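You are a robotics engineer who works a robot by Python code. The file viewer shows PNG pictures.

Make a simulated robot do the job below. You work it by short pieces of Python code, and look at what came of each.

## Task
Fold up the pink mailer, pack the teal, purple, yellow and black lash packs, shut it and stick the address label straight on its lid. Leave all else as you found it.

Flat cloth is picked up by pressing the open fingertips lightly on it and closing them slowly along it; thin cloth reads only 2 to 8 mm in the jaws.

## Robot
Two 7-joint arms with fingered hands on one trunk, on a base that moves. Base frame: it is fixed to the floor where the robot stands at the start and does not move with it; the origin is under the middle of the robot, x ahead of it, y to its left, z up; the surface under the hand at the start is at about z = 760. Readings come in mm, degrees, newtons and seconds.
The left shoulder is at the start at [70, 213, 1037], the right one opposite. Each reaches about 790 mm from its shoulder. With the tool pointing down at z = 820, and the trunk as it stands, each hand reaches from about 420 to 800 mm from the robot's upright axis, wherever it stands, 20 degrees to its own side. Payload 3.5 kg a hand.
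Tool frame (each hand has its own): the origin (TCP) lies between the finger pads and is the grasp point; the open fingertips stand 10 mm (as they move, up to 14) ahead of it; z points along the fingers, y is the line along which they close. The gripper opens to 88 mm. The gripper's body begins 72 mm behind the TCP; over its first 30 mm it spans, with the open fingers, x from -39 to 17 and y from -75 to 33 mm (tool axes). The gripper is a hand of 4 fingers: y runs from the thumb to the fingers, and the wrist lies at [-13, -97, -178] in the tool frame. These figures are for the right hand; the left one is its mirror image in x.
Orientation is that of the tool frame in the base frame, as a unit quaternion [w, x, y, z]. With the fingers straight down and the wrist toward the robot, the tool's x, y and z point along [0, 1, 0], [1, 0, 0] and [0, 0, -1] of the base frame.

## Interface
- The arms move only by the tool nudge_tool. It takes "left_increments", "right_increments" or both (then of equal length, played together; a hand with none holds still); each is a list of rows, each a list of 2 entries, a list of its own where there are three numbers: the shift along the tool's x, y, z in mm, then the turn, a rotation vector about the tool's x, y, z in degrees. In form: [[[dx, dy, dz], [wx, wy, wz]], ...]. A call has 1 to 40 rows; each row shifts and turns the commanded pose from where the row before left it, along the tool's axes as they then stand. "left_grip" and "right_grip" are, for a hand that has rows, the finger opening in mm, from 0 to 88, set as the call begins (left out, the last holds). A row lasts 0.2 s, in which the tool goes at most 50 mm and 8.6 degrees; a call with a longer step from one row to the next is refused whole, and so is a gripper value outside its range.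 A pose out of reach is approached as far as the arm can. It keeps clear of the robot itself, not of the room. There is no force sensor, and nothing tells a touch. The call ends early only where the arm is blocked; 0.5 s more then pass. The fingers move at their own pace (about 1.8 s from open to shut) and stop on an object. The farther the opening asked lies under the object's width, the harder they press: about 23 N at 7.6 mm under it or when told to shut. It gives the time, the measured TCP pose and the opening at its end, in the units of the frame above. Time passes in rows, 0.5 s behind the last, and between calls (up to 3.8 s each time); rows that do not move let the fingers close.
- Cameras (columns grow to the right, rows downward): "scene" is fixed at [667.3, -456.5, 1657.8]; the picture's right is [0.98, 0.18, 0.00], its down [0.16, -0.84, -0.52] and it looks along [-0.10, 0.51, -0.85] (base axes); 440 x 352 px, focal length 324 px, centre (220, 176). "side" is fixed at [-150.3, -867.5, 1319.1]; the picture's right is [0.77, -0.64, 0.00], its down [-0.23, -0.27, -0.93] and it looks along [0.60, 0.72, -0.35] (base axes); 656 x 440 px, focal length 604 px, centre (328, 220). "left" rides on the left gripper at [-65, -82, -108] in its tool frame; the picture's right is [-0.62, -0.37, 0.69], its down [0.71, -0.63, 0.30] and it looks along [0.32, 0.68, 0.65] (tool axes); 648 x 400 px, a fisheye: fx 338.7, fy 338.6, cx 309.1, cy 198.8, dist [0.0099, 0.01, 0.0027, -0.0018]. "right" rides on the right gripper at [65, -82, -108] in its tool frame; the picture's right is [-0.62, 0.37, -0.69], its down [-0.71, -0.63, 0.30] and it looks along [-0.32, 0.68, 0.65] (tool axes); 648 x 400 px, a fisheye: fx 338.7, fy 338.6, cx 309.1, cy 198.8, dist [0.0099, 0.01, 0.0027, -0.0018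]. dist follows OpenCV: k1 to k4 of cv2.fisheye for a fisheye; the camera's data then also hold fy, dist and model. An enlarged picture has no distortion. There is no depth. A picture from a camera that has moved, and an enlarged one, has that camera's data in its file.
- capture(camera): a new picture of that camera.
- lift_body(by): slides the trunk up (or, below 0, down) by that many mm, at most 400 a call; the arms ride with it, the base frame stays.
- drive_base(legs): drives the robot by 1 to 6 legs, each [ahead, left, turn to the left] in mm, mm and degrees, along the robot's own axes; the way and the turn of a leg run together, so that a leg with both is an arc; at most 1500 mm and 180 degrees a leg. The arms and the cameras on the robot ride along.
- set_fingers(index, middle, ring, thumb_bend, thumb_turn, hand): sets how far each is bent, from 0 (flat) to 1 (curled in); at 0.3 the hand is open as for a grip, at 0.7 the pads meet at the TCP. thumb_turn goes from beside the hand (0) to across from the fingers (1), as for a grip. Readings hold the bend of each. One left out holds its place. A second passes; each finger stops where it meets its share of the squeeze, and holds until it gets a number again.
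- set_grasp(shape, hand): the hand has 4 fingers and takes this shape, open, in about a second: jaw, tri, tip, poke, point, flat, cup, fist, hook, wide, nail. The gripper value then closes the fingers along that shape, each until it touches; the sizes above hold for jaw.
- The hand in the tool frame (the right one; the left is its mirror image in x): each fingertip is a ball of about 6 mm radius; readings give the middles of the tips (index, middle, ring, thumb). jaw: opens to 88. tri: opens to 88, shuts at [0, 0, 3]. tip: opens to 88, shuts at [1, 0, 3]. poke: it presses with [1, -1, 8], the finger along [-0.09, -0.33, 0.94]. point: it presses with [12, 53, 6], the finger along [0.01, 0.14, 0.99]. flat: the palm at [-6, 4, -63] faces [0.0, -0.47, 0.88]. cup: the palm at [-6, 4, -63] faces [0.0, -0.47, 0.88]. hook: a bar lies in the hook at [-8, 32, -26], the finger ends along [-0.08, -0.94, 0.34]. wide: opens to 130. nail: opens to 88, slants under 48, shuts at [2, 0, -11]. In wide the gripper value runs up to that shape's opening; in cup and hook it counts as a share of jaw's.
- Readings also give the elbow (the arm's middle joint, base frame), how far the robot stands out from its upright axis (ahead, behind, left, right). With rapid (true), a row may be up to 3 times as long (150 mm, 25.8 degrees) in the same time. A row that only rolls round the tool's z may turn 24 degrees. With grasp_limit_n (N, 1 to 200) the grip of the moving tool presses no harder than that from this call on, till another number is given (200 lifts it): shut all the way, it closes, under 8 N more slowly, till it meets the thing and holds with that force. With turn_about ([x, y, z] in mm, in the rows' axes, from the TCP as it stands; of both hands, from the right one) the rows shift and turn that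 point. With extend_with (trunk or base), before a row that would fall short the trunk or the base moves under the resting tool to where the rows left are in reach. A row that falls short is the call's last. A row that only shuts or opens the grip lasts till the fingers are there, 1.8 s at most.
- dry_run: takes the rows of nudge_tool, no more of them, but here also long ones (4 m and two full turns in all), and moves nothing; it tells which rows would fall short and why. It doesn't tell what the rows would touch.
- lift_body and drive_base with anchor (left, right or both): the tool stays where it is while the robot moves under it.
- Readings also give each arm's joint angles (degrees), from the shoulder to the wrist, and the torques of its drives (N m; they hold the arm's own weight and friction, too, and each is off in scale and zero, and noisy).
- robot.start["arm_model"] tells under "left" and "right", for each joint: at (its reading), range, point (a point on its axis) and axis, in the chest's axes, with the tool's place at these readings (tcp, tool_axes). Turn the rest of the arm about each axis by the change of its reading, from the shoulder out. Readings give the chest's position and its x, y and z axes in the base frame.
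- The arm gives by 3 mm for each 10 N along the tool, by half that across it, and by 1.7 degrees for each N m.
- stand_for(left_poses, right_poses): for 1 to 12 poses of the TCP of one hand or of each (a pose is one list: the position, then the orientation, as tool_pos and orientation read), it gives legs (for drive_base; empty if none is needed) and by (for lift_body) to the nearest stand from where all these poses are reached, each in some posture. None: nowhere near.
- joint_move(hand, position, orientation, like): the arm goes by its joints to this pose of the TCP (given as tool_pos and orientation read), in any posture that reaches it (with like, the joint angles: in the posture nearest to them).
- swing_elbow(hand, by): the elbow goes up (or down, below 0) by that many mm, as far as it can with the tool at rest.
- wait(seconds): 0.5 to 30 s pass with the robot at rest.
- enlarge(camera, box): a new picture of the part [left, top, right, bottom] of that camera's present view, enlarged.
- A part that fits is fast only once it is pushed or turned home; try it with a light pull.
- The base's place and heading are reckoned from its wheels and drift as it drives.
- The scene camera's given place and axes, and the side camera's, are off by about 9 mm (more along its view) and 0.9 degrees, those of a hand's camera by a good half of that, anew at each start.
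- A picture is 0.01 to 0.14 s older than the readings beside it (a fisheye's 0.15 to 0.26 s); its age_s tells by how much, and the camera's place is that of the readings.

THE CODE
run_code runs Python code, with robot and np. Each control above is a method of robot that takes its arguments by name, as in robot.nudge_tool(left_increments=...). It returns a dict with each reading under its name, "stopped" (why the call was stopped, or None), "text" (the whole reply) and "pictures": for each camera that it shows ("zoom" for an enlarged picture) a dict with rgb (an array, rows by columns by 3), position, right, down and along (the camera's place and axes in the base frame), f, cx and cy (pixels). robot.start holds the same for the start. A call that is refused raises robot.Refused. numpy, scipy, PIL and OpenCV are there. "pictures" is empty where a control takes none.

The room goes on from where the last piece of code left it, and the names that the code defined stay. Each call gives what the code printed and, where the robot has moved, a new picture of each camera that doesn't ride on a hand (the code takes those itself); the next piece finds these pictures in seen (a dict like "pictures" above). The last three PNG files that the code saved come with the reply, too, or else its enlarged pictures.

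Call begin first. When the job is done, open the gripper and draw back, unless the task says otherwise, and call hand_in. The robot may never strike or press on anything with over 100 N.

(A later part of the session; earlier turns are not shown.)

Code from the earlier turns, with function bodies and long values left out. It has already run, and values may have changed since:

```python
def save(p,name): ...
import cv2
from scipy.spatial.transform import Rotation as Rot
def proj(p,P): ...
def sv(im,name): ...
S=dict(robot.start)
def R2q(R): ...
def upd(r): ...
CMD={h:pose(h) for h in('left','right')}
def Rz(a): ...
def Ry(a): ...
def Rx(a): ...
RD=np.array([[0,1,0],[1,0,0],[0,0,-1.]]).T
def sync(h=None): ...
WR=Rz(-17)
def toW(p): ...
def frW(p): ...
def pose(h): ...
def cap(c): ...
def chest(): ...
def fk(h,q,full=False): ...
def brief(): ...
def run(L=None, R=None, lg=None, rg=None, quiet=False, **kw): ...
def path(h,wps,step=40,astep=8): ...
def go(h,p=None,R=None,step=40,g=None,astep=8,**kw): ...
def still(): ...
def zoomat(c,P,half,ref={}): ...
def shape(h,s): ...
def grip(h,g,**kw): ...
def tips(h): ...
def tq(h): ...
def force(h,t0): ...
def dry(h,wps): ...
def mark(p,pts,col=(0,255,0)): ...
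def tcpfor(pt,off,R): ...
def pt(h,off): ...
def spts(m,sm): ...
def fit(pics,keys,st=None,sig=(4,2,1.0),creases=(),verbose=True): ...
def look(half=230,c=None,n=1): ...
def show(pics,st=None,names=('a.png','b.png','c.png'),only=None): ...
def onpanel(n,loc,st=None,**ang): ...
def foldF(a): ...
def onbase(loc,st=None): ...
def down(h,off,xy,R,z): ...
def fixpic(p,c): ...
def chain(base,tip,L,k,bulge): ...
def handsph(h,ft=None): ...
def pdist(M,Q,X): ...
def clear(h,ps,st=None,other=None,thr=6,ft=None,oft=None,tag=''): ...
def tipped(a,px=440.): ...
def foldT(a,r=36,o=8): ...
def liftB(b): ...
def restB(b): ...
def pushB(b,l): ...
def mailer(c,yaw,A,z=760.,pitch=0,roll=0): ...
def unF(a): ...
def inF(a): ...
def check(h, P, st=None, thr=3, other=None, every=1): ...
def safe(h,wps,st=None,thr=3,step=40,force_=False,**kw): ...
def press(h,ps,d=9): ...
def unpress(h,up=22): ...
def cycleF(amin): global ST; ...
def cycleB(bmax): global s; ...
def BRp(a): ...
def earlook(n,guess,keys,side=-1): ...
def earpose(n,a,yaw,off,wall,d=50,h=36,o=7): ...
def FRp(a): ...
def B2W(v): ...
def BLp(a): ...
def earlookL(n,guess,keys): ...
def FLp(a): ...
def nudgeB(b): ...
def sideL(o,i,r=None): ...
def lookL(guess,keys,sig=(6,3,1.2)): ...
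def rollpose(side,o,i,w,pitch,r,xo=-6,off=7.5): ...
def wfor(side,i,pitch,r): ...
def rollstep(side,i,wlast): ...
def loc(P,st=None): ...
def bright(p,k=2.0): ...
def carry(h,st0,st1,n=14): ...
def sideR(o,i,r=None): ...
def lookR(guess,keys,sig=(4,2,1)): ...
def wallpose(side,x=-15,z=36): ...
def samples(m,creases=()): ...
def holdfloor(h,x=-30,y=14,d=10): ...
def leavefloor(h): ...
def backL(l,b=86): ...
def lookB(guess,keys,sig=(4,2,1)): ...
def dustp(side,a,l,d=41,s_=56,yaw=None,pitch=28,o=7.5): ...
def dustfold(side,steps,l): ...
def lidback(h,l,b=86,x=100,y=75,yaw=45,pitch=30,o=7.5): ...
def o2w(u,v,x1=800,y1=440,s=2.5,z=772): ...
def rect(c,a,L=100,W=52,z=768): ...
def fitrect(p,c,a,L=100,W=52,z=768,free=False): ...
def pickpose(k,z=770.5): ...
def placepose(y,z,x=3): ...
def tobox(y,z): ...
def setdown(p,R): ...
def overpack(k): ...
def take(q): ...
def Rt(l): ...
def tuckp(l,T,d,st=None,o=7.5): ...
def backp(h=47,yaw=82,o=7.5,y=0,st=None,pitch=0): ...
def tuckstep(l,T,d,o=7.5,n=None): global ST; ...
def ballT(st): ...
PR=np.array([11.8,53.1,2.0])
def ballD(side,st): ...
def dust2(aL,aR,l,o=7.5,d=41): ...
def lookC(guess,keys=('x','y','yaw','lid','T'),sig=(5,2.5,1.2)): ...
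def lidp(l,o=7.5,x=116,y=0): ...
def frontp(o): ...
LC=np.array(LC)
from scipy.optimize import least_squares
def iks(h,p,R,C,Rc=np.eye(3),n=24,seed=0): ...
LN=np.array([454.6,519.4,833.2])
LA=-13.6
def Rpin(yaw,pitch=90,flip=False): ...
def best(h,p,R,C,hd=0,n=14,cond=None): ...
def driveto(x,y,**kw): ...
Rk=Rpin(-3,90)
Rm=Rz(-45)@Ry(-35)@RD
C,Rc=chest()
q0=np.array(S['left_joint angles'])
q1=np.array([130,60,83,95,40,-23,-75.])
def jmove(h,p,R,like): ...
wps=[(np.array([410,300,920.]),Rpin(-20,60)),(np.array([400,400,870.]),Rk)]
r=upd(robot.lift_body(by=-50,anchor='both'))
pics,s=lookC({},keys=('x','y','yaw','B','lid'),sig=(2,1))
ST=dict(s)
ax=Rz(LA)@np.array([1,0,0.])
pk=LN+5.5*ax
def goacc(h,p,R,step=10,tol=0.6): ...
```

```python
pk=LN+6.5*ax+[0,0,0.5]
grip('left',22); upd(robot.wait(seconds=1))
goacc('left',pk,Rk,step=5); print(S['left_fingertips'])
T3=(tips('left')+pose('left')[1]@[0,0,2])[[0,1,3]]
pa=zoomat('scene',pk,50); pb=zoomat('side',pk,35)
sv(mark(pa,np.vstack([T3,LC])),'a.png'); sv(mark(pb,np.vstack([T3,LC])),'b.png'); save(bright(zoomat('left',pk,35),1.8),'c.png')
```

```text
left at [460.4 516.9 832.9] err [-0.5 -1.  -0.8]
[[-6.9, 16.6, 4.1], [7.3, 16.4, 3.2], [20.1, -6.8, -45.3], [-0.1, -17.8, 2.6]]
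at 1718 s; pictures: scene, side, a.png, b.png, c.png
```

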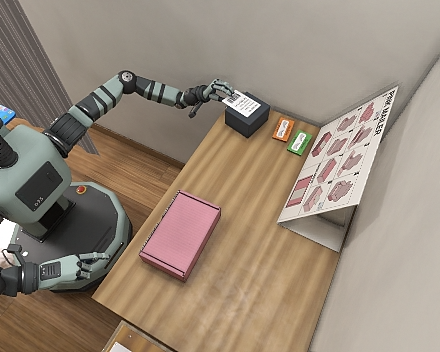

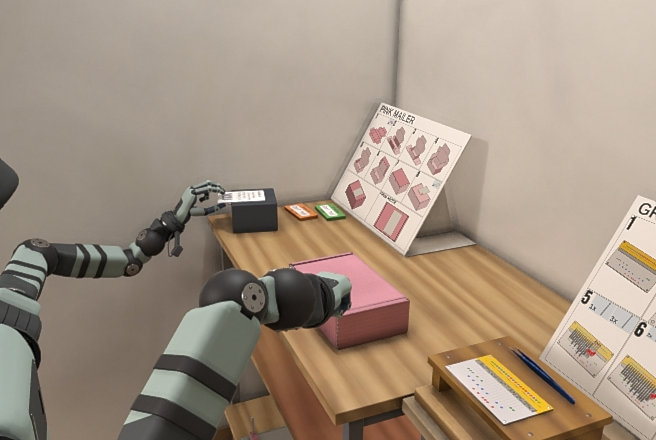

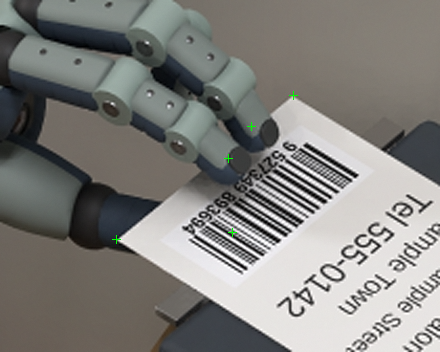

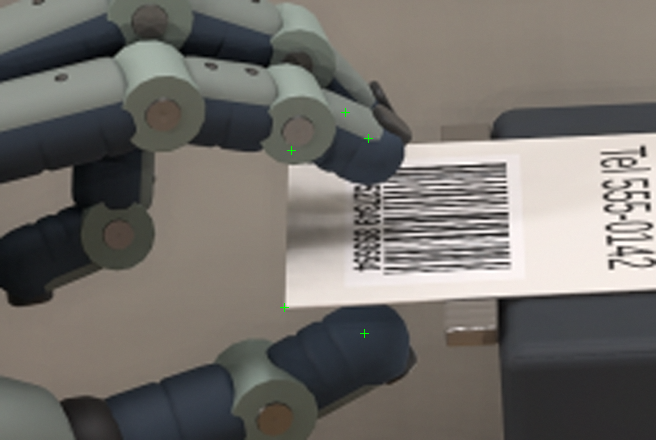

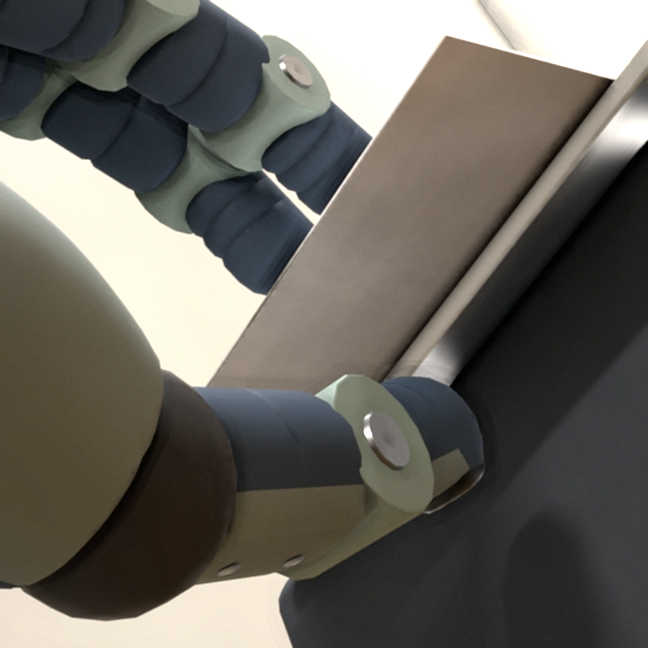

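```python
go('left',CMD['left'][0]+[0,0,2.2],quiet=True); still(); t0=tq('left'); print(pose('left')[0])
grip('left',0,grasp_limit_n=14); upd(robot.wait(seconds=2)); print(S['left_fingertips'],S['left_grip_width'],force('left',t0))
pa=zoomat('scene',pk+[40,-10,0],80); pb=zoomat('side',pk+[40,-10,0],60)
sv(mark(pa,LC),'a.png'); sv(mark(pb,LC),'b.png'); save(bright(zoomat('left',pk,35),1.8),'c.png')
```

```text
[461.3 518.5 836.1]
[[-5.8, 2.6, 2.9], [6.3, 3.0, 3.6], [20.7, -4.2, -55.0], [-0.2, -5.0, 1.5]] 0.1 [2.4 0.7 0.6]
at 1722 s; pictures: scene, side, a.png, b.png, c.png
```

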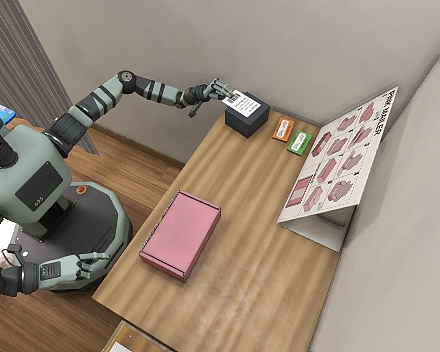

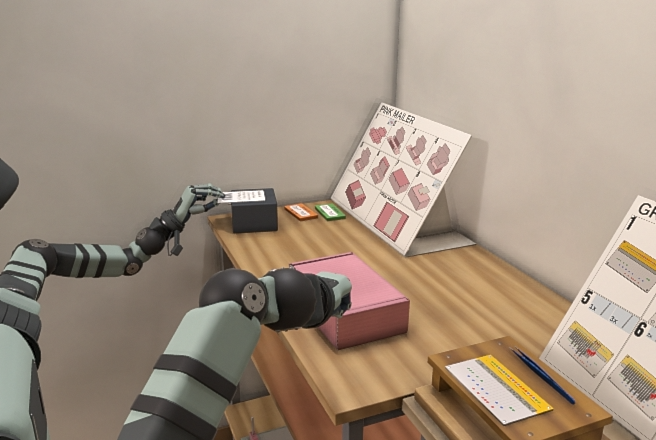

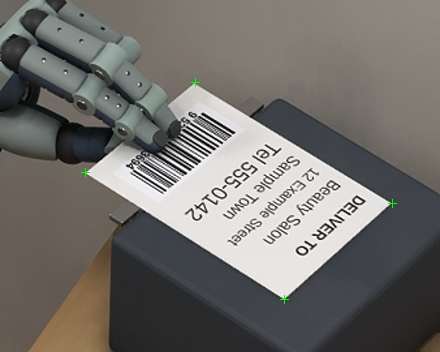

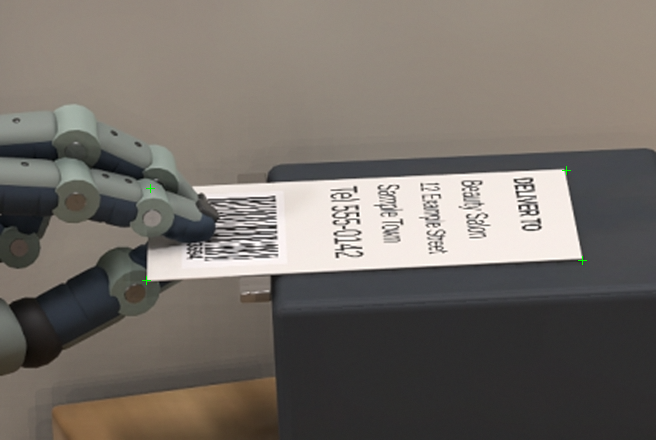

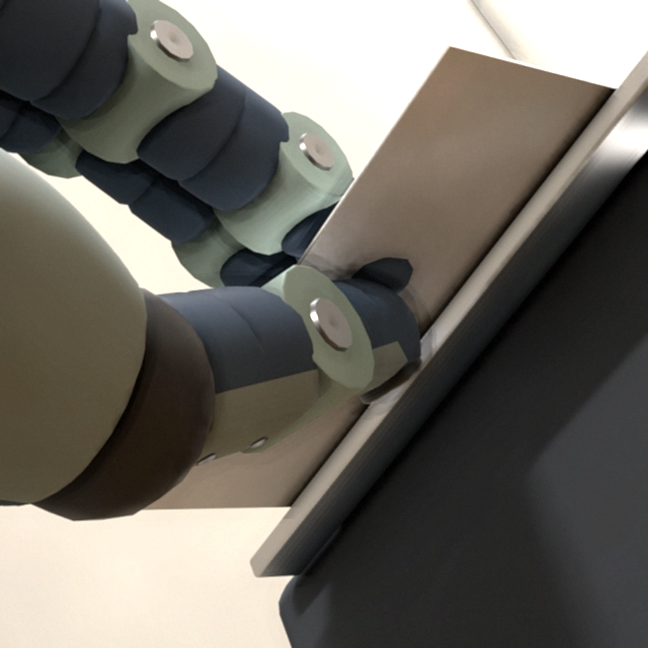

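```python
t0=tq('left'); pg=CMD['left'][0].copy()
for dz in(3,6,10,15):
    go('left',pg+[0,0,dz],step=2,quiet=True); print(dz,force('left',t0),S['left_fingertips'][0],S['left_fingertips'][3])
    if np.linalg.norm(force('left',t0))>12: break
still(); pa=zoomat('scene',pk+[40,-10,0],80); pb=zoomat('side',pk+[40,-10,0],60)
sv(mark(pa,LC),'a.png'); sv(mark(pb,LC),'b.png'); save(bright(cap('left'),1.3),'c.png')
```

```text
3 [-2.9 -1.  -0.8] [-5.8, 2.6, 2.9] [-0.2, -5.0, 1.5]
6 [-1.  -1.  -1.4] [-5.8, 2.6, 2.9] [-0.2, -5.0, 1.5]
10 [-1.6  0.3 -1.6] [-8.2, 2.9, 2.7] [-0.2, -5.0, 1.5]
15 [-1.7  0.7 -1.4] [-8.2, 2.9, 2.7] [-0.2, -5.0, 1.5]
at 1726 s; pictures: scene, side, a.png, b.png, c.png
```

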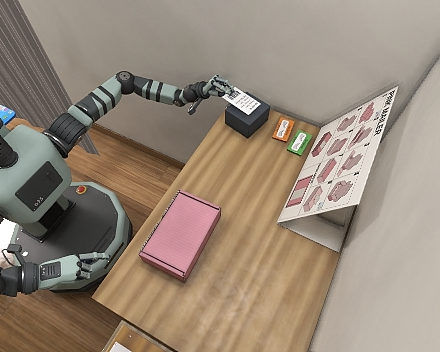

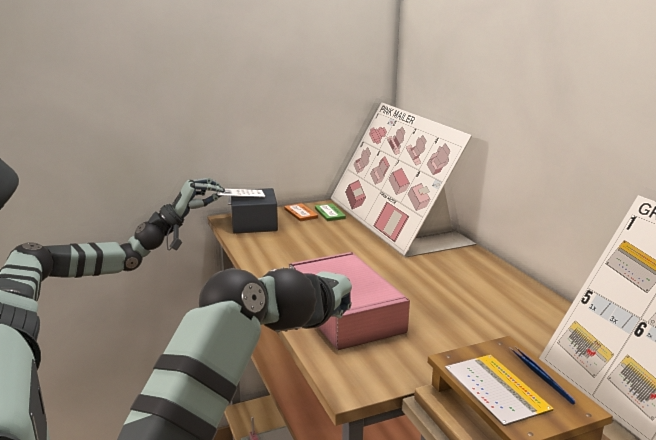

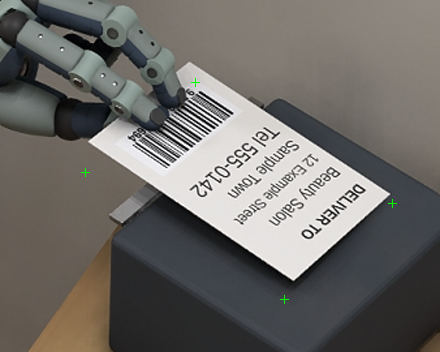

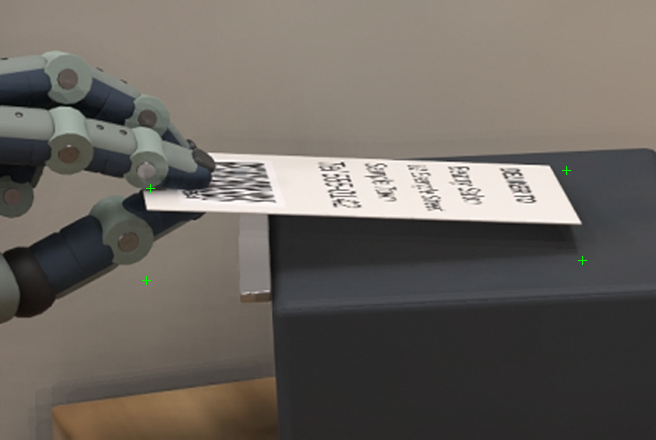

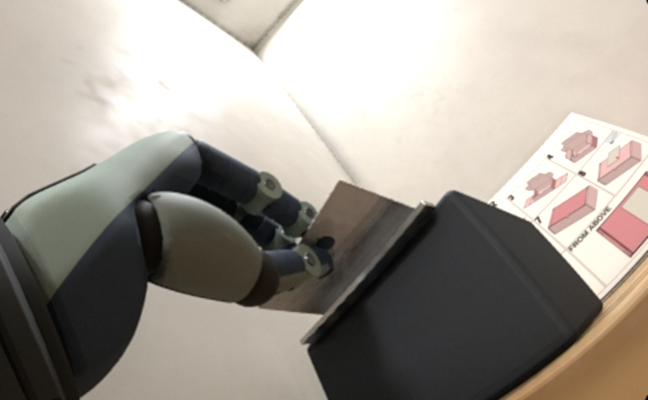

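```python
go('left',pg+[8,-4,38],step=3,quiet=True); still(); print(S['left_fingertips'])
pb0=zoomat('side',pk+[50,-10,25],60); upd(robot.wait(seconds=4)); print(S['left_fingertips'])
pa=zoomat('scene',pk+[50,-10,25],80); pb=zoomat('side',pk+[50,-10,25],60)
save(pa,'a.png'); save(pb0,'b.png'); save(pb,'c.png')
```

```text
[[-5.3, 3.5, 2.8], [11.0, 1.3, 3.2], [20.7, -4.2, -55.0], [2.6, -4.2, 2.2]]
[[-5.3, 3.5, 2.8], [9.4, 2.1, 2.3], [20.7, -4.2, -55.0], [2.8, -5.3, 2.4]]
at 1733 s; pictures: scene, side, a.png, b.png, c.png
```

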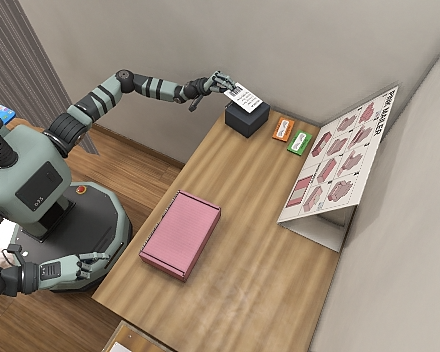

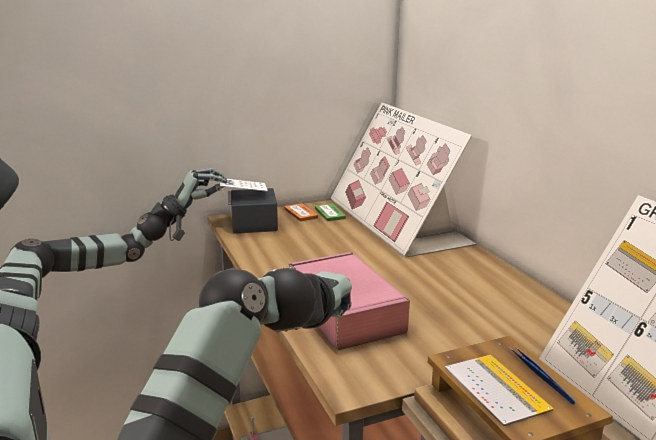

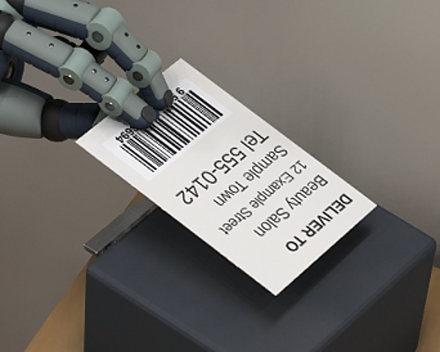

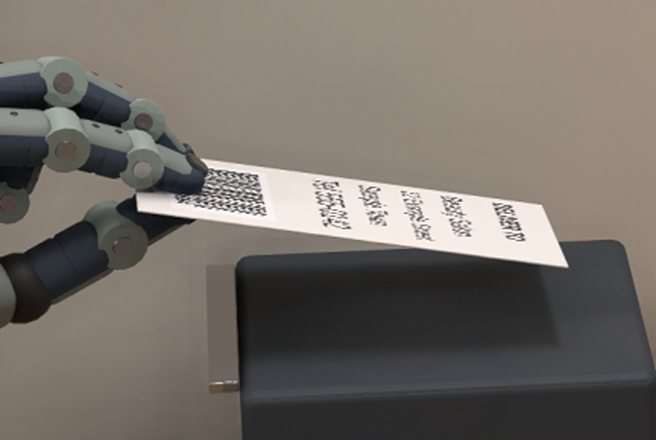

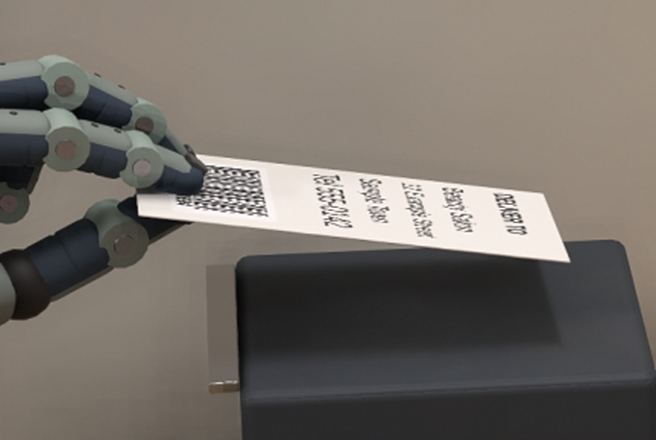

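```python
from scipy.ndimage import map_coordinates
from scipy.optimize import minimize
LL,LW=114.0,76.0
LQ=np.array([[-LL/2,-LW/2,0],[-LL/2,LW/2,0],[LL/2,LW/2,0],[LL/2,-LW/2,0]])  # near-right, near-left, far-left, far-right
def labR(x): return Rz(x[3])@Ry(x[4])@Rx(x[5])
def labC(x): return x[:3]+LQ@labR(x).T
def lab_from(obs,x0):
    r=least_squares(lambda x:np.concatenate([proj(p,labC(x)[i])-np.array(uv) for p,i,uv in obs]),x0); print('res',np.abs(r.fun).max().round(1)); return r.x
def labfit(pics,x0,es=(2.0,1.0,0.5)):
    ims=[cv2.GaussianBlur(p['rgb'].min(2).astype(np.float32),(0,0),0.8) for p in pics]; t=np.linspace(.03,.97,30)[:,None]
    def sc(x,e):
        Q=labC(x); tot=0
        for p,im in zip(pics,ims):
            U=proj(p,Q); c=U.mean(0); ppm=p['f']/np.linalg.norm(x[:3]-p['position']); w=max(1.0,e*ppm)
            for i in range(4):
                A,B=U[i],U[(i+1)%4]; d=(B-A)/np.linalg.norm(B-A); n=np.array([-d[1],d[0]]); n*=np.sign(n@(c-A)); P=A+(B-A)*t
                for k in(0.4,1.0):
                    a=P+n*w*k; b=P-n*w*k; df=map_coordinates(im,[a[:,1],a[:,0]],order=1,mode='nearest')-map_coordinates(im,[b[:,1],b[:,0]],order=1,mode='nearest')
                    tot+=np.clip(df,0,130).mean()*(1.5 if i%2 else 1)
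        return -tot
    x=np.array(x0,float)
    for e in es: x=minimize(lambda x:sc(x,e),x,method='Nelder-Mead',options=dict(initial_simplex=np.vstack([x,x+np.eye(6)*e]),xatol=.03,fatol=.03,maxiter=1500)).x
    return x
def inhand(x):
    p,R=pose('left'); return R.T@(x[:3]-p),R.T@labR(x)
def labpred(ps=None):
    p,R=ps or pose('left'); e=Rot.from_matrix(R@LH[1]).as_euler('ZYX',degrees=True); return np.r_[p+R@LH[0],e]
x=lab_from([(pa,0,(76,141)),(pa,1,(181,58)),(pa,2,(377,205)),(pa,3,(276,295)),(pb,0,(138,216)),(pb,2,(544,193)),(pb,3,(570,262))],[520,500,862,-13,10,0]); print(x); x=labfit([pa,pb],x,es=(1,0.5)); print(x)
LH=inhand(x); print(LH[0],labpred())
go('left',CMD['left'][0]+[12,-10,14],step=4,quiet=True); go('left',CMD['left'][0]+[15,-110,0],step=10,quiet=True); sync()
driveto(-80,-150); brief(); print(S['left_fingertips'],toW(S['left_elbow']))
def lablook(half=80):
    global LH
    x0=labpred(); pics=[zoomat('scene',x0[:3],half),zoomat('side',x0[:3],half*0.75)]; x=labfit(pics,x0,es=(4,2,1,0.5)); LH=inhand(x); print('label',x.round(1),'pred',x0.round(1)); return pics,x
pics,x=lablook(); sv(mark(pics[0],labC(x)),'a.png'); sv(mark(pics[1],labC(x)),'b.png')
```

```text
res 0.9
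[516.2 505.9 863.9 -12.4   9.4  -3.7]
[516.  505.2 864.4 -12.3   9.7  -3.6]
[ -6.5 -12.2  48.4] [516.  505.2 864.4 -12.3   9.7  -3.6]
None
chest [ -79.5 -151.4  759.2]
left p [497.5 290.2 890.3] err [0. 0. 0.] aerr [0. 0. 0.] w 0.1 q [145.5, 80.2, 23.5, 98.9, -49.5, 13.2, -92.0]
right p [ 450.  -301.9  879.7] err [0. 0. 0.] aerr [0. 0. 0.] w 20.6 q [133.8, 51.4, 88.2, 92.8, 54.9, -22.4, -70.1]
[[-5.3, 3.5, 2.8], [10.2, 2.4, 3.6], [20.7, -4.2, -55.0], [2.8, -5.3, 2.4]] [ 43.7 352.8 796.3]
label [544.8 283.3 879.3 -12.5   9.7  -3.5] pred [545.6 281.6 878.4 -12.3   9.9  -3.9]
at 1740 s; pictures: scene, side, a.png, b.png
```

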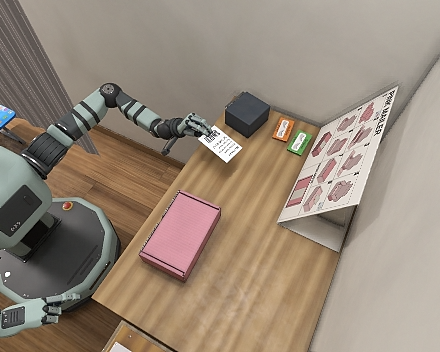

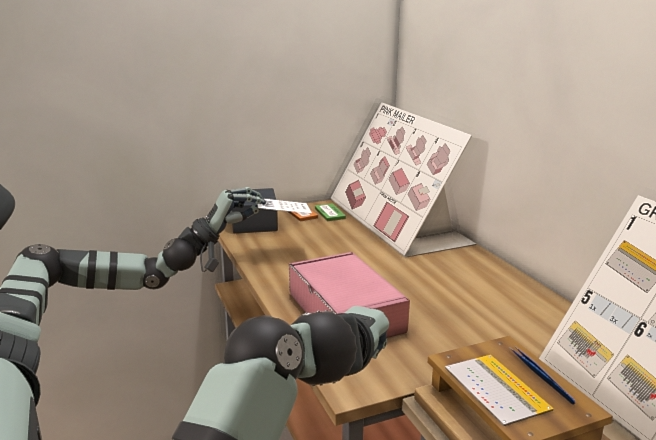

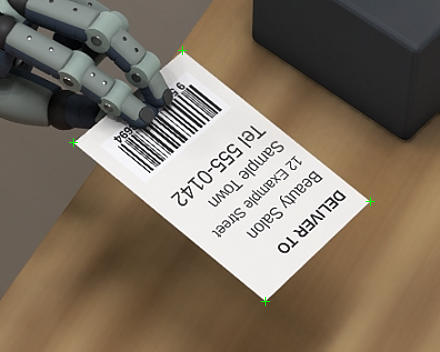

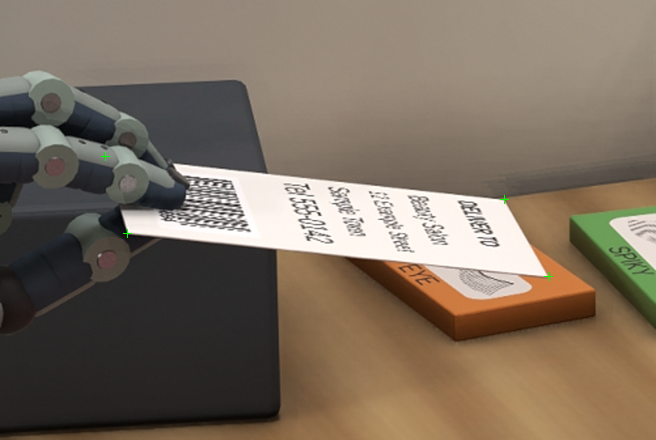

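```python
pics=[zoomat('scene',onbase([0,0,50]),130),zoomat('side',onbase([0,0,50]),100)]
s=fit(pics,['x','y','yaw','B','lid'],dict(ST,B=90,lid=91),sig=(1.5,0.7)); ST=dict(s)
def labtarget(h,th=17,xf=59):
    R=Rz(ST['yaw'])@Ry(th); c=onbase([xf,0,64.7+h])-R@[LL/2,0,0]; return c,R
def handfor(c,R):
    Rh=R@LH[1].T; return c-Rh@LH[0],Rh
for th in(15,18,21):
    q=handfor(*labtarget(0,th)); n,c,r=handsph('left'); X=q[0]+c@q[1].T
    dt=np.where(X[:,0]>440,X[:,2]-758.5,np.where(X[:,2]<758.5,440-X[:,0],np.hypot(440-X[:,0],X[:,2]-758.5)))-r
    print(th,q[0],'table',n[dt.argmin()],dt.min().round()); clear('left',q,thr=14)
q=handfor(*labtarget(0,18)); dry('left',[(q[0]+[0,120,40],q[1]),(q[0]+[0,0,30],q[1]),q,(q[0]+[-45,0,-3],q[1])])
Rq=Rz(70)@Ry(-20)@RD; qp=(tcpfor(onbase([51,0,74]),PR,Rq),Rq); clear('right',qp,other=q,thr=10)
dry('right',[(np.array([560,-190,900.]),Rq),(qp[0]+[0,0,30],Rq),qp])
```

```text
{'x': 569.6, 'y': 8.7, 'yaw': 2.2, 'B': 90.2, 'lid': 91.5} score 589
15 [527.2   3.4 854.7] table cam 6.0
 left F:th0 6,th1 6 | lid:th1 10,th0 11,th2 12 | T:th1 10,th0 11 | table:wrist -22
18 [528.9   3.5 859.9] table cam 16.0
 left F:th0 11,th1 13 | table:wrist -7
21 [530.9   3.6 865.1] table cam 25.0
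 left table:wrist 8
every row is in reach
left fingertips at the last pose, as now bent (base frame): [[426.0, -119.0, 859.0], [428.0, -104.0, 860.0], [371.0, -87.0, 861.0], [425.0, -110.0, 852.0]]
 right lid:idx2 3
right hand would fall short: row 1, 2, 3 (row 1: the arm is stretched; short by 6.0 mm and 1.0 degrees; no clear posture reaches the last pose from here; it does with the base 100.0 mm ahead and 0.0 to the left; with extend_with the robot looks for a place from which the rows are in reach)
right fingertips at the last pose, as now bent (base frame): [[555.0, -150.0, 836.0], [528.0, -219.0, 861.0], [536.0, -230.0, 865.0], [539.0, -175.0, 855.0]]
at 1740 s; pictures: scene, side, 2011_zoom.png, 2012_zoom.png
```

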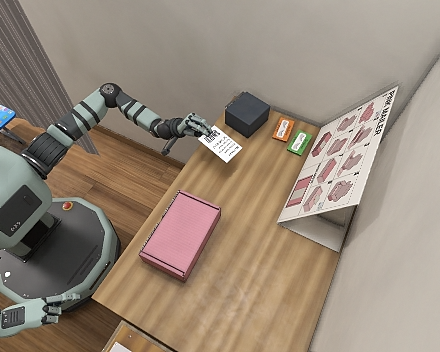

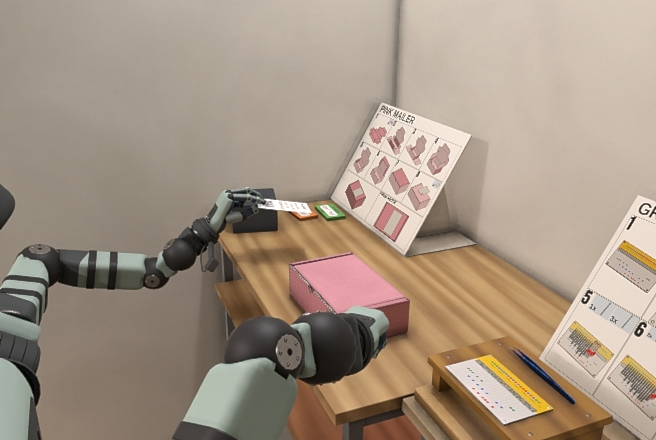

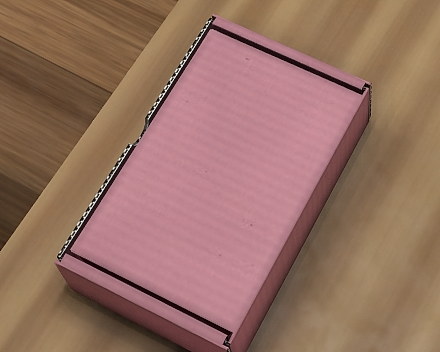

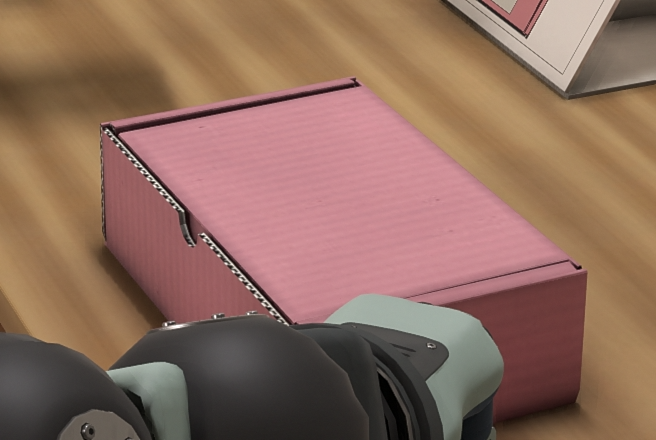

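```python
TH=19; q=handfor(*labtarget(0,TH)); cT,RT=labtarget(0,TH)
def labclear(h,ps):
    n,c,r=handsph(h); X=ps[0]+c@ps[1].T; L=(X-cT)@RT; d=np.linalg.norm(np.c_[np.maximum(np.abs(L[:,:2])-[LL/2,LW/2],0),L[:,2]],axis=1)-r
    o={}
    for a,b in zip(n,d): o[a]=min(o.get(a,99),round(b))
    return sorted(o.items(),key=lambda x:x[1])[:4]
for yw,pi in((45,30),(50,22),(55,25)):
    Rq=Rz(yw)@Ry(-pi)@RD; qp=(tcpfor(cT+RT@[LL/2-9,0,6.5],PR,Rq),Rq); clear('right',qp,other=q,thr=10,tag=str((yw,pi))); print(labclear('right',qp))
    dry('right',[(np.array([540,-170,890.]),Rq),(qp[0]+[0,0,25],Rq),qp])
qh=handfor(*labtarget(22,TH))
run(L=path('left',[(qh[0]+[0,110,12],qh[1]),(qh[0],qh[1])],10,3)); still()
pics,x=lablook(); sv(mark(pics[0],labC(x)),'a.png'); sv(mark(pics[1],labC(x)),'b.png'); print(loc(labC(x)).round(1))
```

```text
(45, 30) right lid:idx2 3,mid1 3,mid2 4
[('th1', -4), ('th2', -3), ('idx2', 0), ('th0', 3)]
every row is in reach
right fingertips at the last pose, as now bent (base frame): [[556.0, -150.0, 836.0], [500.0, -203.0, 848.0], [502.0, -216.0, 852.0], [528.0, -167.0, 849.0]]
(50, 22) right lid:idx2 3
[('th1', -3), ('th2', -2), ('idx2', 0), ('th0', 5)]
every row is in reach
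right fingertips at the last pose, as now bent (base frame): [[556.0, -150.0, 836.0], [507.0, -206.0, 859.0], [510.0, -219.0, 863.0], [532.0, -168.0, 854.0]]
(55, 25) right lid:idx2 3,mid1 8,th1 9
[('th1', -5), ('th2', -4), ('idx2', 0), ('mid0', 10)]
right hand would fall short: row 2 (row 2: the arm is stretched; short by 9.0 mm and 0.0 degrees; another posture of the arm reaches the last pose; with extend_with the robot looks for a place from which the rows are in reach)
right fingertips at the last pose, as now bent (base frame): [[556.0, -150.0, 836.0], [511.0, -211.0, 855.0], [516.0, -224.0, 858.0], [533.0, -171.0, 852.0]]
left p [529.    2.2 883.6] err [-0.6 -1.3 -0.1] aerr [-0.1  0.3 -0.2] w 0.1 q [137.6, 17.7, 20.0, 110.6, -80.3, 87.3, -114.0]
right p [ 450.4 -301.9  880.1] err [ 0.3 -0.   0.4] aerr [ 0.2  0.1 -0.1] w 20.6 q [133.8, 51.6, 88.2, 93.1, 54.9, -22.2, -70.0]
label [574.4   7.6 864.6   1.   19.2   2.9] pred [574.1   7.4 865.2   1.8  19.3  -0.2]
[[-50.5 -38.1 121.5]
 [-47.7  37.7 125.1]
 [ 59.9  35.6  87.7]
 [ 57.1 -40.3  84. ]]
at 1747 s; pictures: scene, side, a.png, b.png
```

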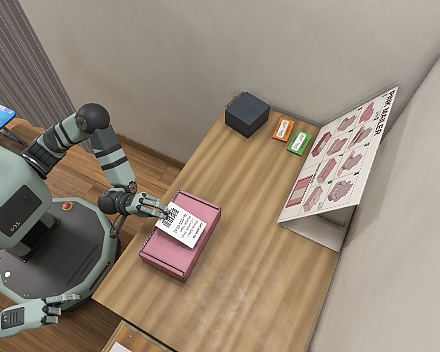

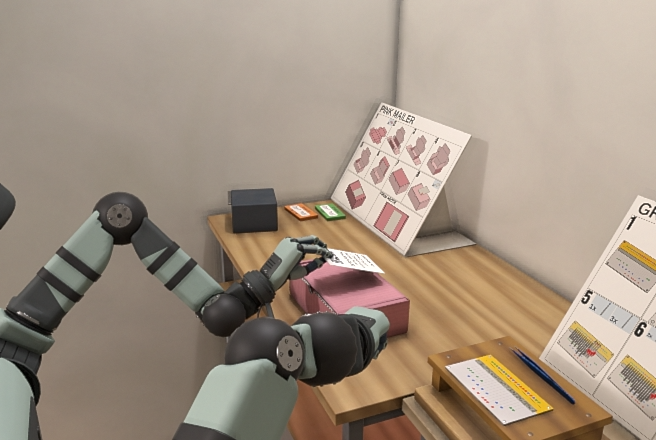

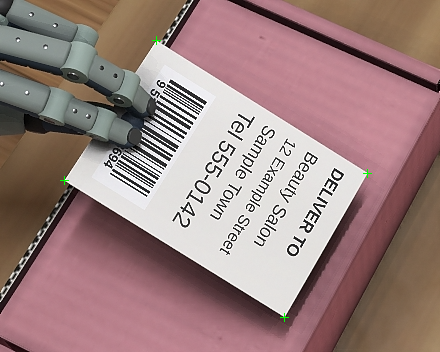

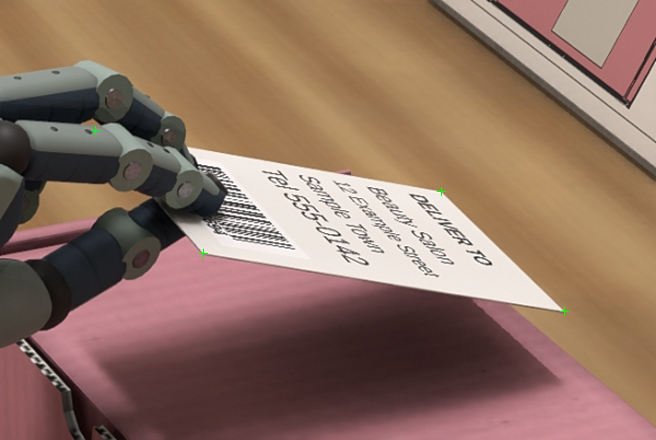

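```python
print(S['right_fingertips'])
q=handfor(*labtarget(0,TH))
for C in([-80,-150,760],[-45,-140,760],[-30,-140,780]):
    print(C,'left',best('left',q[0],q[1],C,n=10))
    for yw,pi in((50,12),(60,12),(70,15),(80,20)):
        Rq=Rz(yw)@Ry(-pi)@RD; qp=(tcpfor(cT+RT@[LL/2-9,0,6.5],PR,Rq),Rq); w=qp[0]+Rq@[-13,-97,-178]
        print('   ',yw,pi,round(np.linalg.norm(w-(np.array(C)+[67,-212,0]))),labclear('right',qp)[:3])
```

```text
[[11.5, 51.5, -0.5], [-8.5, -6.0, -48.4], [-21.4, -8.0, -53.3], [9.7, 30.8, -28.2]]
[-80, -150, 760] left [(24, [136, 28, 44, 115, 10, 91, -48], [190, 184, 939])]
    50 12 618 [('idx2', 0), ('th1', 5), ('th2', 6)]
    60 12 638 [('idx2', 0), ('th1', 6), ('th2', 7)]
    70 15 655 [('idx2', 0), ('th1', 7), ('th2', 8)]
    80 20 675 [('idx2', 0), ('th1', 7), ('th2', 8)]
[-45, -140, 760] left [(18, [136, 30, 46, 122, 3, 97, -57], [220, 204, 938])]
    50 12 584 [('idx2', 0), ('th1', 5), ('th2', 6)]
    60 12 604 [('idx2', 0), ('th1', 6), ('th2', 7)]
    70 15 621 [('idx2', 0), ('th1', 7), ('th2', 8)]
    80 20 640 [('idx2', 0), ('th1', 7), ('th2', 8)]
[-30, -140, 780] left [(0, [-50, 147, -127, 126, 18, 102, -49], [246, 214, 936])]
    50 12 564 [('idx2', 0), ('th1', 5), ('th2', 6)]
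    60 12 584 [('idx2', 0), ('th1', 6), ('th2', 7)]
    70 15 601 [('idx2', 0), ('th1', 7), ('th2', 8)]
    80 20 620 [('idx2', 0), ('th1', 7), ('th2', 8)]
at 1747 s; pictures: none, as the robot has not moved
```

```python
go('left',CMD['left'][0]+[0,0,8],step=4,quiet=True); sync(); print(toW(S['left_elbow']))
r=upd(robot.swing_elbow(hand='left',by=-50)); sync(); print(r['stopped'],toW(S['left_elbow']),S['left_joint angles'])
driveto(-40,-135,anchor='left'); r=upd(robot.lift_body(by=15,anchor='left')); sync(); brief()
Rq=Rz(50)@Ry(-13)@RD; qp=(tcpfor(cT+RT@[LL/2-9,0,6.5],PR,Rq),Rq)
dry('right',[(np.array([560,-170,900.]),Rq),(qp[0]+[0,0,30],Rq),qp])
pics,x=lablook(); q=handfor(*labtarget(0,TH)); dry('left',[q,(q[0]+[-45,0,-3],q[1])])
```

```text
[198.5 154.  948.9]
None [200.1 159.9 940. ] [136.3, 21.5, 25.0, 110.3, -78.3, 85.1, -117.8]
None
chest [ -39.  -135.   758.5]
left p [528.6   3.5 890. ] err [0. 0. 0.] aerr [0. 0. 0.] w 0.1 q [148.7, 1.2, 5.8, 120.5, -79.7, 99.1, -94.7]
right p [ 489.8 -286.5  893.9] err [0. 0. 0.] aerr [0. 0. 0.] w 20.6 q [134.0, 51.1, 88.3, 92.2, 55.2, -22.6, -70.2]
every row is in reach
right fingertips at the last pose, as now bent (base frame): [[556.0, -149.0, 837.0], [511.0, -202.0, 871.0], [515.0, -215.0, 875.0], [535.0, -165.0, 860.0]]
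label [573.9   7.1 871.9   0.9  18.5   2.8] pred [574.1   8.8 871.    1.1  18.9   3.2]
every row is in reach
left fingertips at the last pose, as now bent (base frame): [[427.0, -119.0, 861.0], [429.0, -104.0, 862.0], [371.0, -89.0, 865.0], [426.0, -111.0, 855.0]]
at 1752 s; pictures: scene, side, 2030_zoom.png, 2031_zoom.png
```

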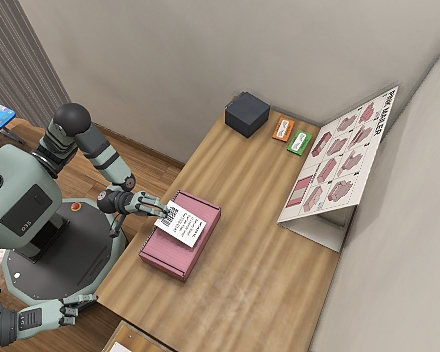

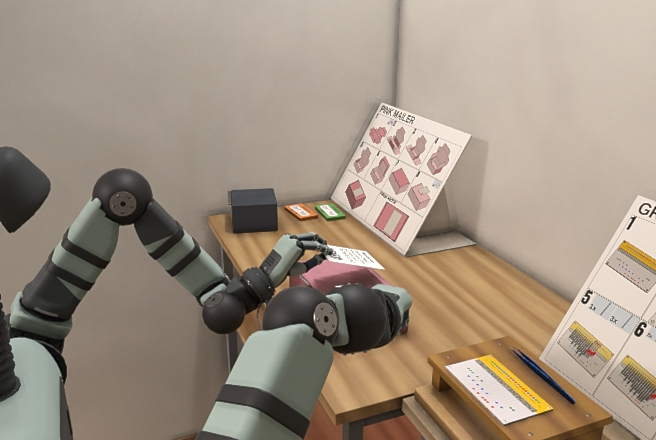

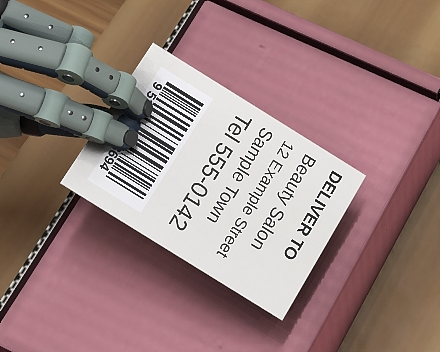

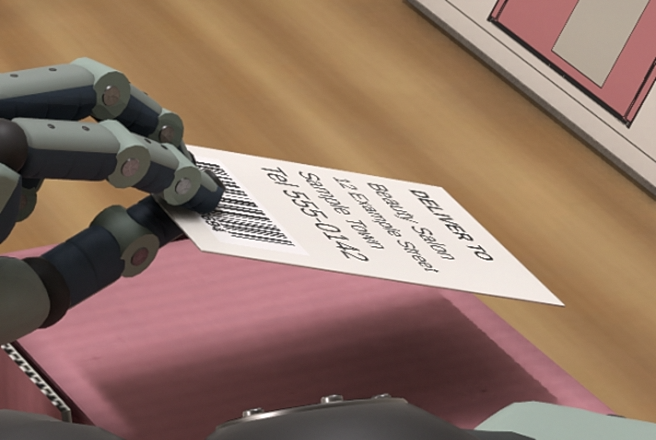

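```python
ST['yaw']=2.0; ST['x']=569.5; ST['y']=8.5
def toh(h,step=3):
    q=handfor(*labtarget(h,TH)); e=pose('left')[0]-CMD['left'][0]; go('left',q[0]-e*0.5,q[1],step=step,astep=1.5,quiet=True); still()
    pics,x=lablook(); print(loc(labC(x)).round(1).tolist(),pose('left')[0]-q[0]); return pics,x
pics,x=toh(14); pics,x=toh(6); pics,x=toh(4,2)
sv(mark(pics[0],labC(x)),'a.png'); sv(mark(pics[1],labC(x)),'b.png'); save(cap('left'),'c.png'); brief()
```

```text
label [575.1   8.6 857.8   1.4  19.6  11. ] pred [573.1   9.5 857.8   1.9  18.9   0.3]
[[-50.9, -36.8, 110.1], [-45.3, 37.7, 123.8], [62.1, 36.6, 85.5], [56.5, -38.0, 71.9]] [-1.5  0.8  0.4]
label [576.2   6.1 851.1   1.7  15.4 -14.5] pred [574.2   9.3 849.2   2.3  18.9   0.1]
[[-46.0, -39.2, 115.4], [-50.7, 34.4, 97.1], [59.3, 33.9, 66.9], [63.9, -39.7, 85.2]] [-0.4  0.4 -0.1]
label [574.   10.7 848.3   3.6  19.1  -0.1] pred [575.4   9.2 846.9   2.   19.1  -0.3]
[[-48.2, -37.5, 107.0], [-50.4, 38.5, 106.8], [57.3, 41.5, 69.5], [59.5, -34.5, 69.7]] [ 0.9  0.5 -0.2]
left p [527.6   7.7 866.6] err [ 0.3  0.9 -0.2] aerr [-0.3  0.1  0.1] w 0.1 q [146.5, 9.2, 14.2, 123.1, -63.7, 99.2, -91.9]
right p [ 489.5 -286.4  894.3] err [-0.2  0.1  0.4] aerr [ 0.1 -0.1 -0.1] w 20.6 q [133.9, 51.3, 88.3, 92.5, 55.1, -22.5, -70.1]
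at 1760 s; pictures: scene, side, a.png, b.png, c.png
```

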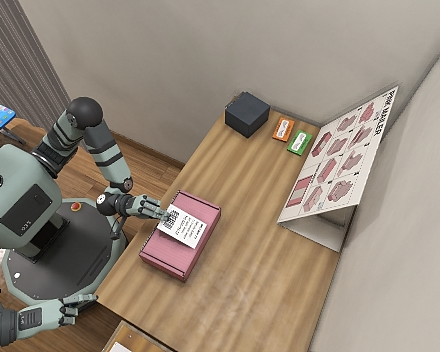

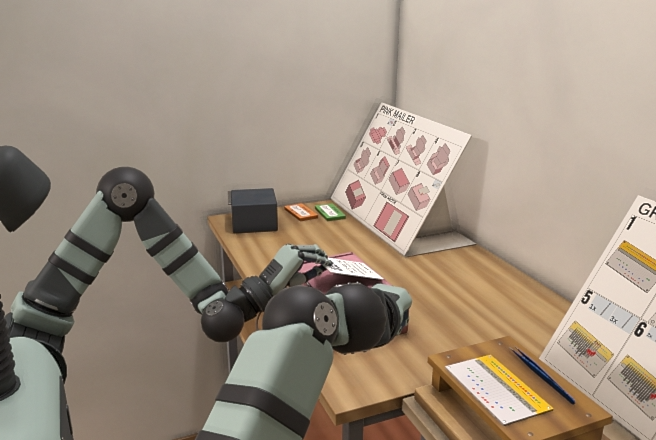

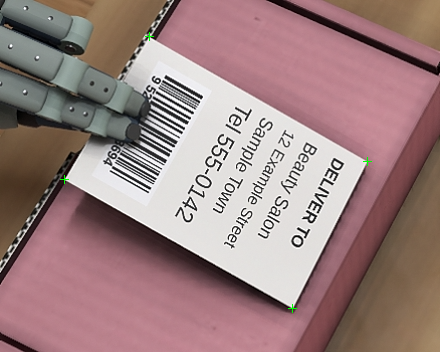

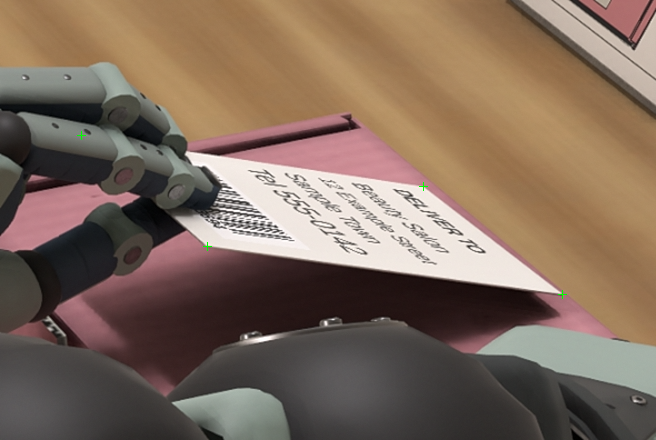

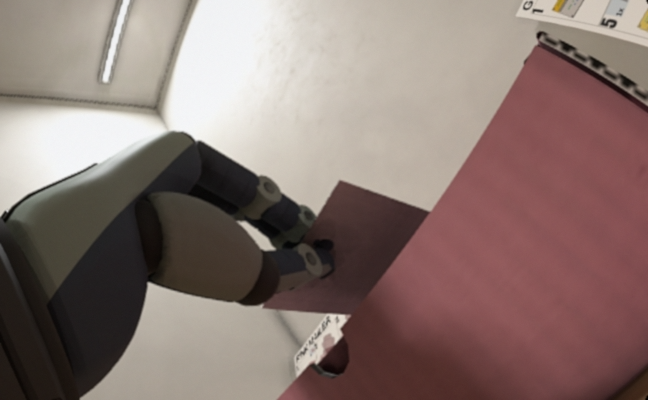

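```python
pics,x=lablook(); print(S['left_fingertips'])
if abs(x[5])<3:
    pics,x=toh(3.5,2); print(S['left_fingertips']); upd(robot.wait(seconds=1)); pics,x=lablook(); print(loc(labC(x)).round(1).tolist())
sv(mark(pics[0],labC(x)),'a.png'); sv(mark(pics[1],labC(x)),'b.png')
```

```text
label [574.   10.7 848.3   3.6  19.   -0.1] pred [574.   10.7 848.3   3.6  19.1  -0.1]
[[-6.5, 4.0, 4.3], [5.8, 2.2, 3.2], [20.7, -4.2, -55.0], [0.0, -4.3, 2.0]]
label [574.2   8.8 846.9   2.1  19.1  -0.8] pred [574.5   8.8 847.    2.2  19.2  -0. ]
[[-48.9, -37.9, 106.0], [-49.4, 38.1, 105.1], [58.4, 38.2, 67.7], [58.8, -37.8, 68.7]] [-0.   0.   0.4]
[[-5.7, 3.1, 2.8], [5.8, 2.2, 3.2], [20.7, -4.2, -55.0], [0.0, -4.3, 2.0]]
label [574.2   8.8 846.8   2.1  19.1  -0.8] pred [574.2   8.8 846.9   2.1  19.1  -0.8]
[[-48.9, -38.0, 106.0], [-49.3, 38.0, 105.0], [58.4, 38.1, 67.7], [58.8, -37.9, 68.7]]
at 1762 s; pictures: scene, side, a.png, b.png
```

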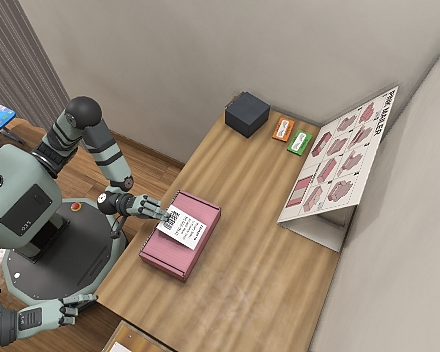

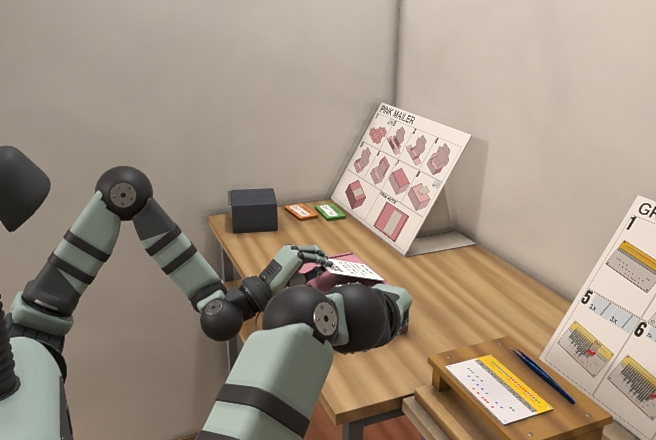

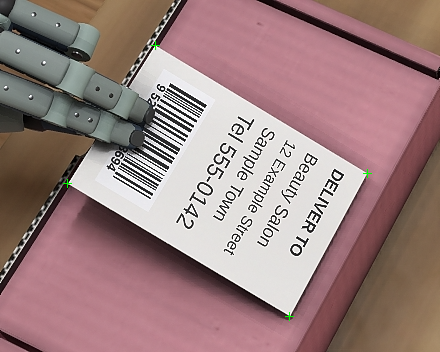

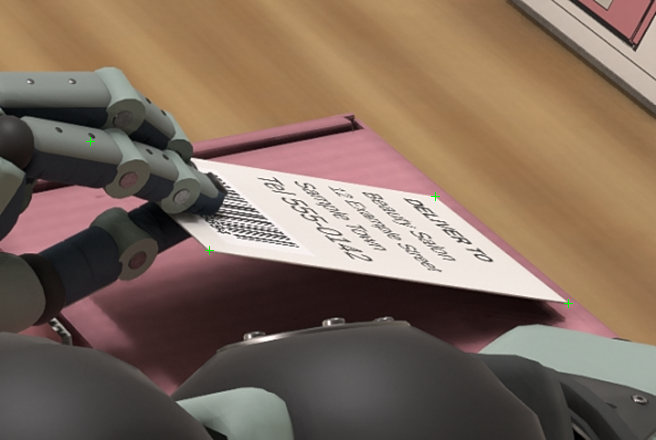

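```python
go('left',CMD['left'][0]+[0,0,-6.5],step=1.5,quiet=True); still()
pics,x=lablook(); print(loc(labC(x)).round(1).tolist()); xl=x
sv(mark(pics[1],labC(x)),'b.png')
cT,RT=x[:3],labR(x); Rq=Rz(50)@Ry(-13)@RD
def pinp(o,s_=8): return tcpfor(cT+RT@[LL/2-s_,0,0]+[0,0,o],PR,Rq),Rq
print(labclear('right',pinp(6.5)))
run(R=path('right',[(np.array([560,-170,905.]),Rq),(pinp(40)[0],Rq,18),(pinp(16)[0],Rq,6)],22),quiet=True); still(); print(loc(pt('right',PR)),loc(pinp(16)[0]+Rq@PR),S['right_fingertips'][0])
pa=zoomat('scene',cT,80); sv(mark(pa,labC(x)),'a.png'); pr=zoomat('right',cT+RT@[40,0,0],60); sv(mark(pr,labC(x)),'c.png')
```

```text
label [575.3   9.7 841.4   2.4  17.3  -0.2] pred [575.4   8.9 839.7   2.   19.   -0.8]
[[-48.3, -37.4, 98.5], [-48.9, 38.6, 98.2], [59.9, 39.4, 64.3], [60.6, -36.6, 64.6]]
[('idx2', 0), ('th1', 4), ('th2', 5), ('th0', 10)]
[51.3  1.1 84.2] [52.6  1.3 82.9] [11.5, 51.5, -0.5]
at 1770 s; pictures: scene, side, b.png, a.png, c.png
```

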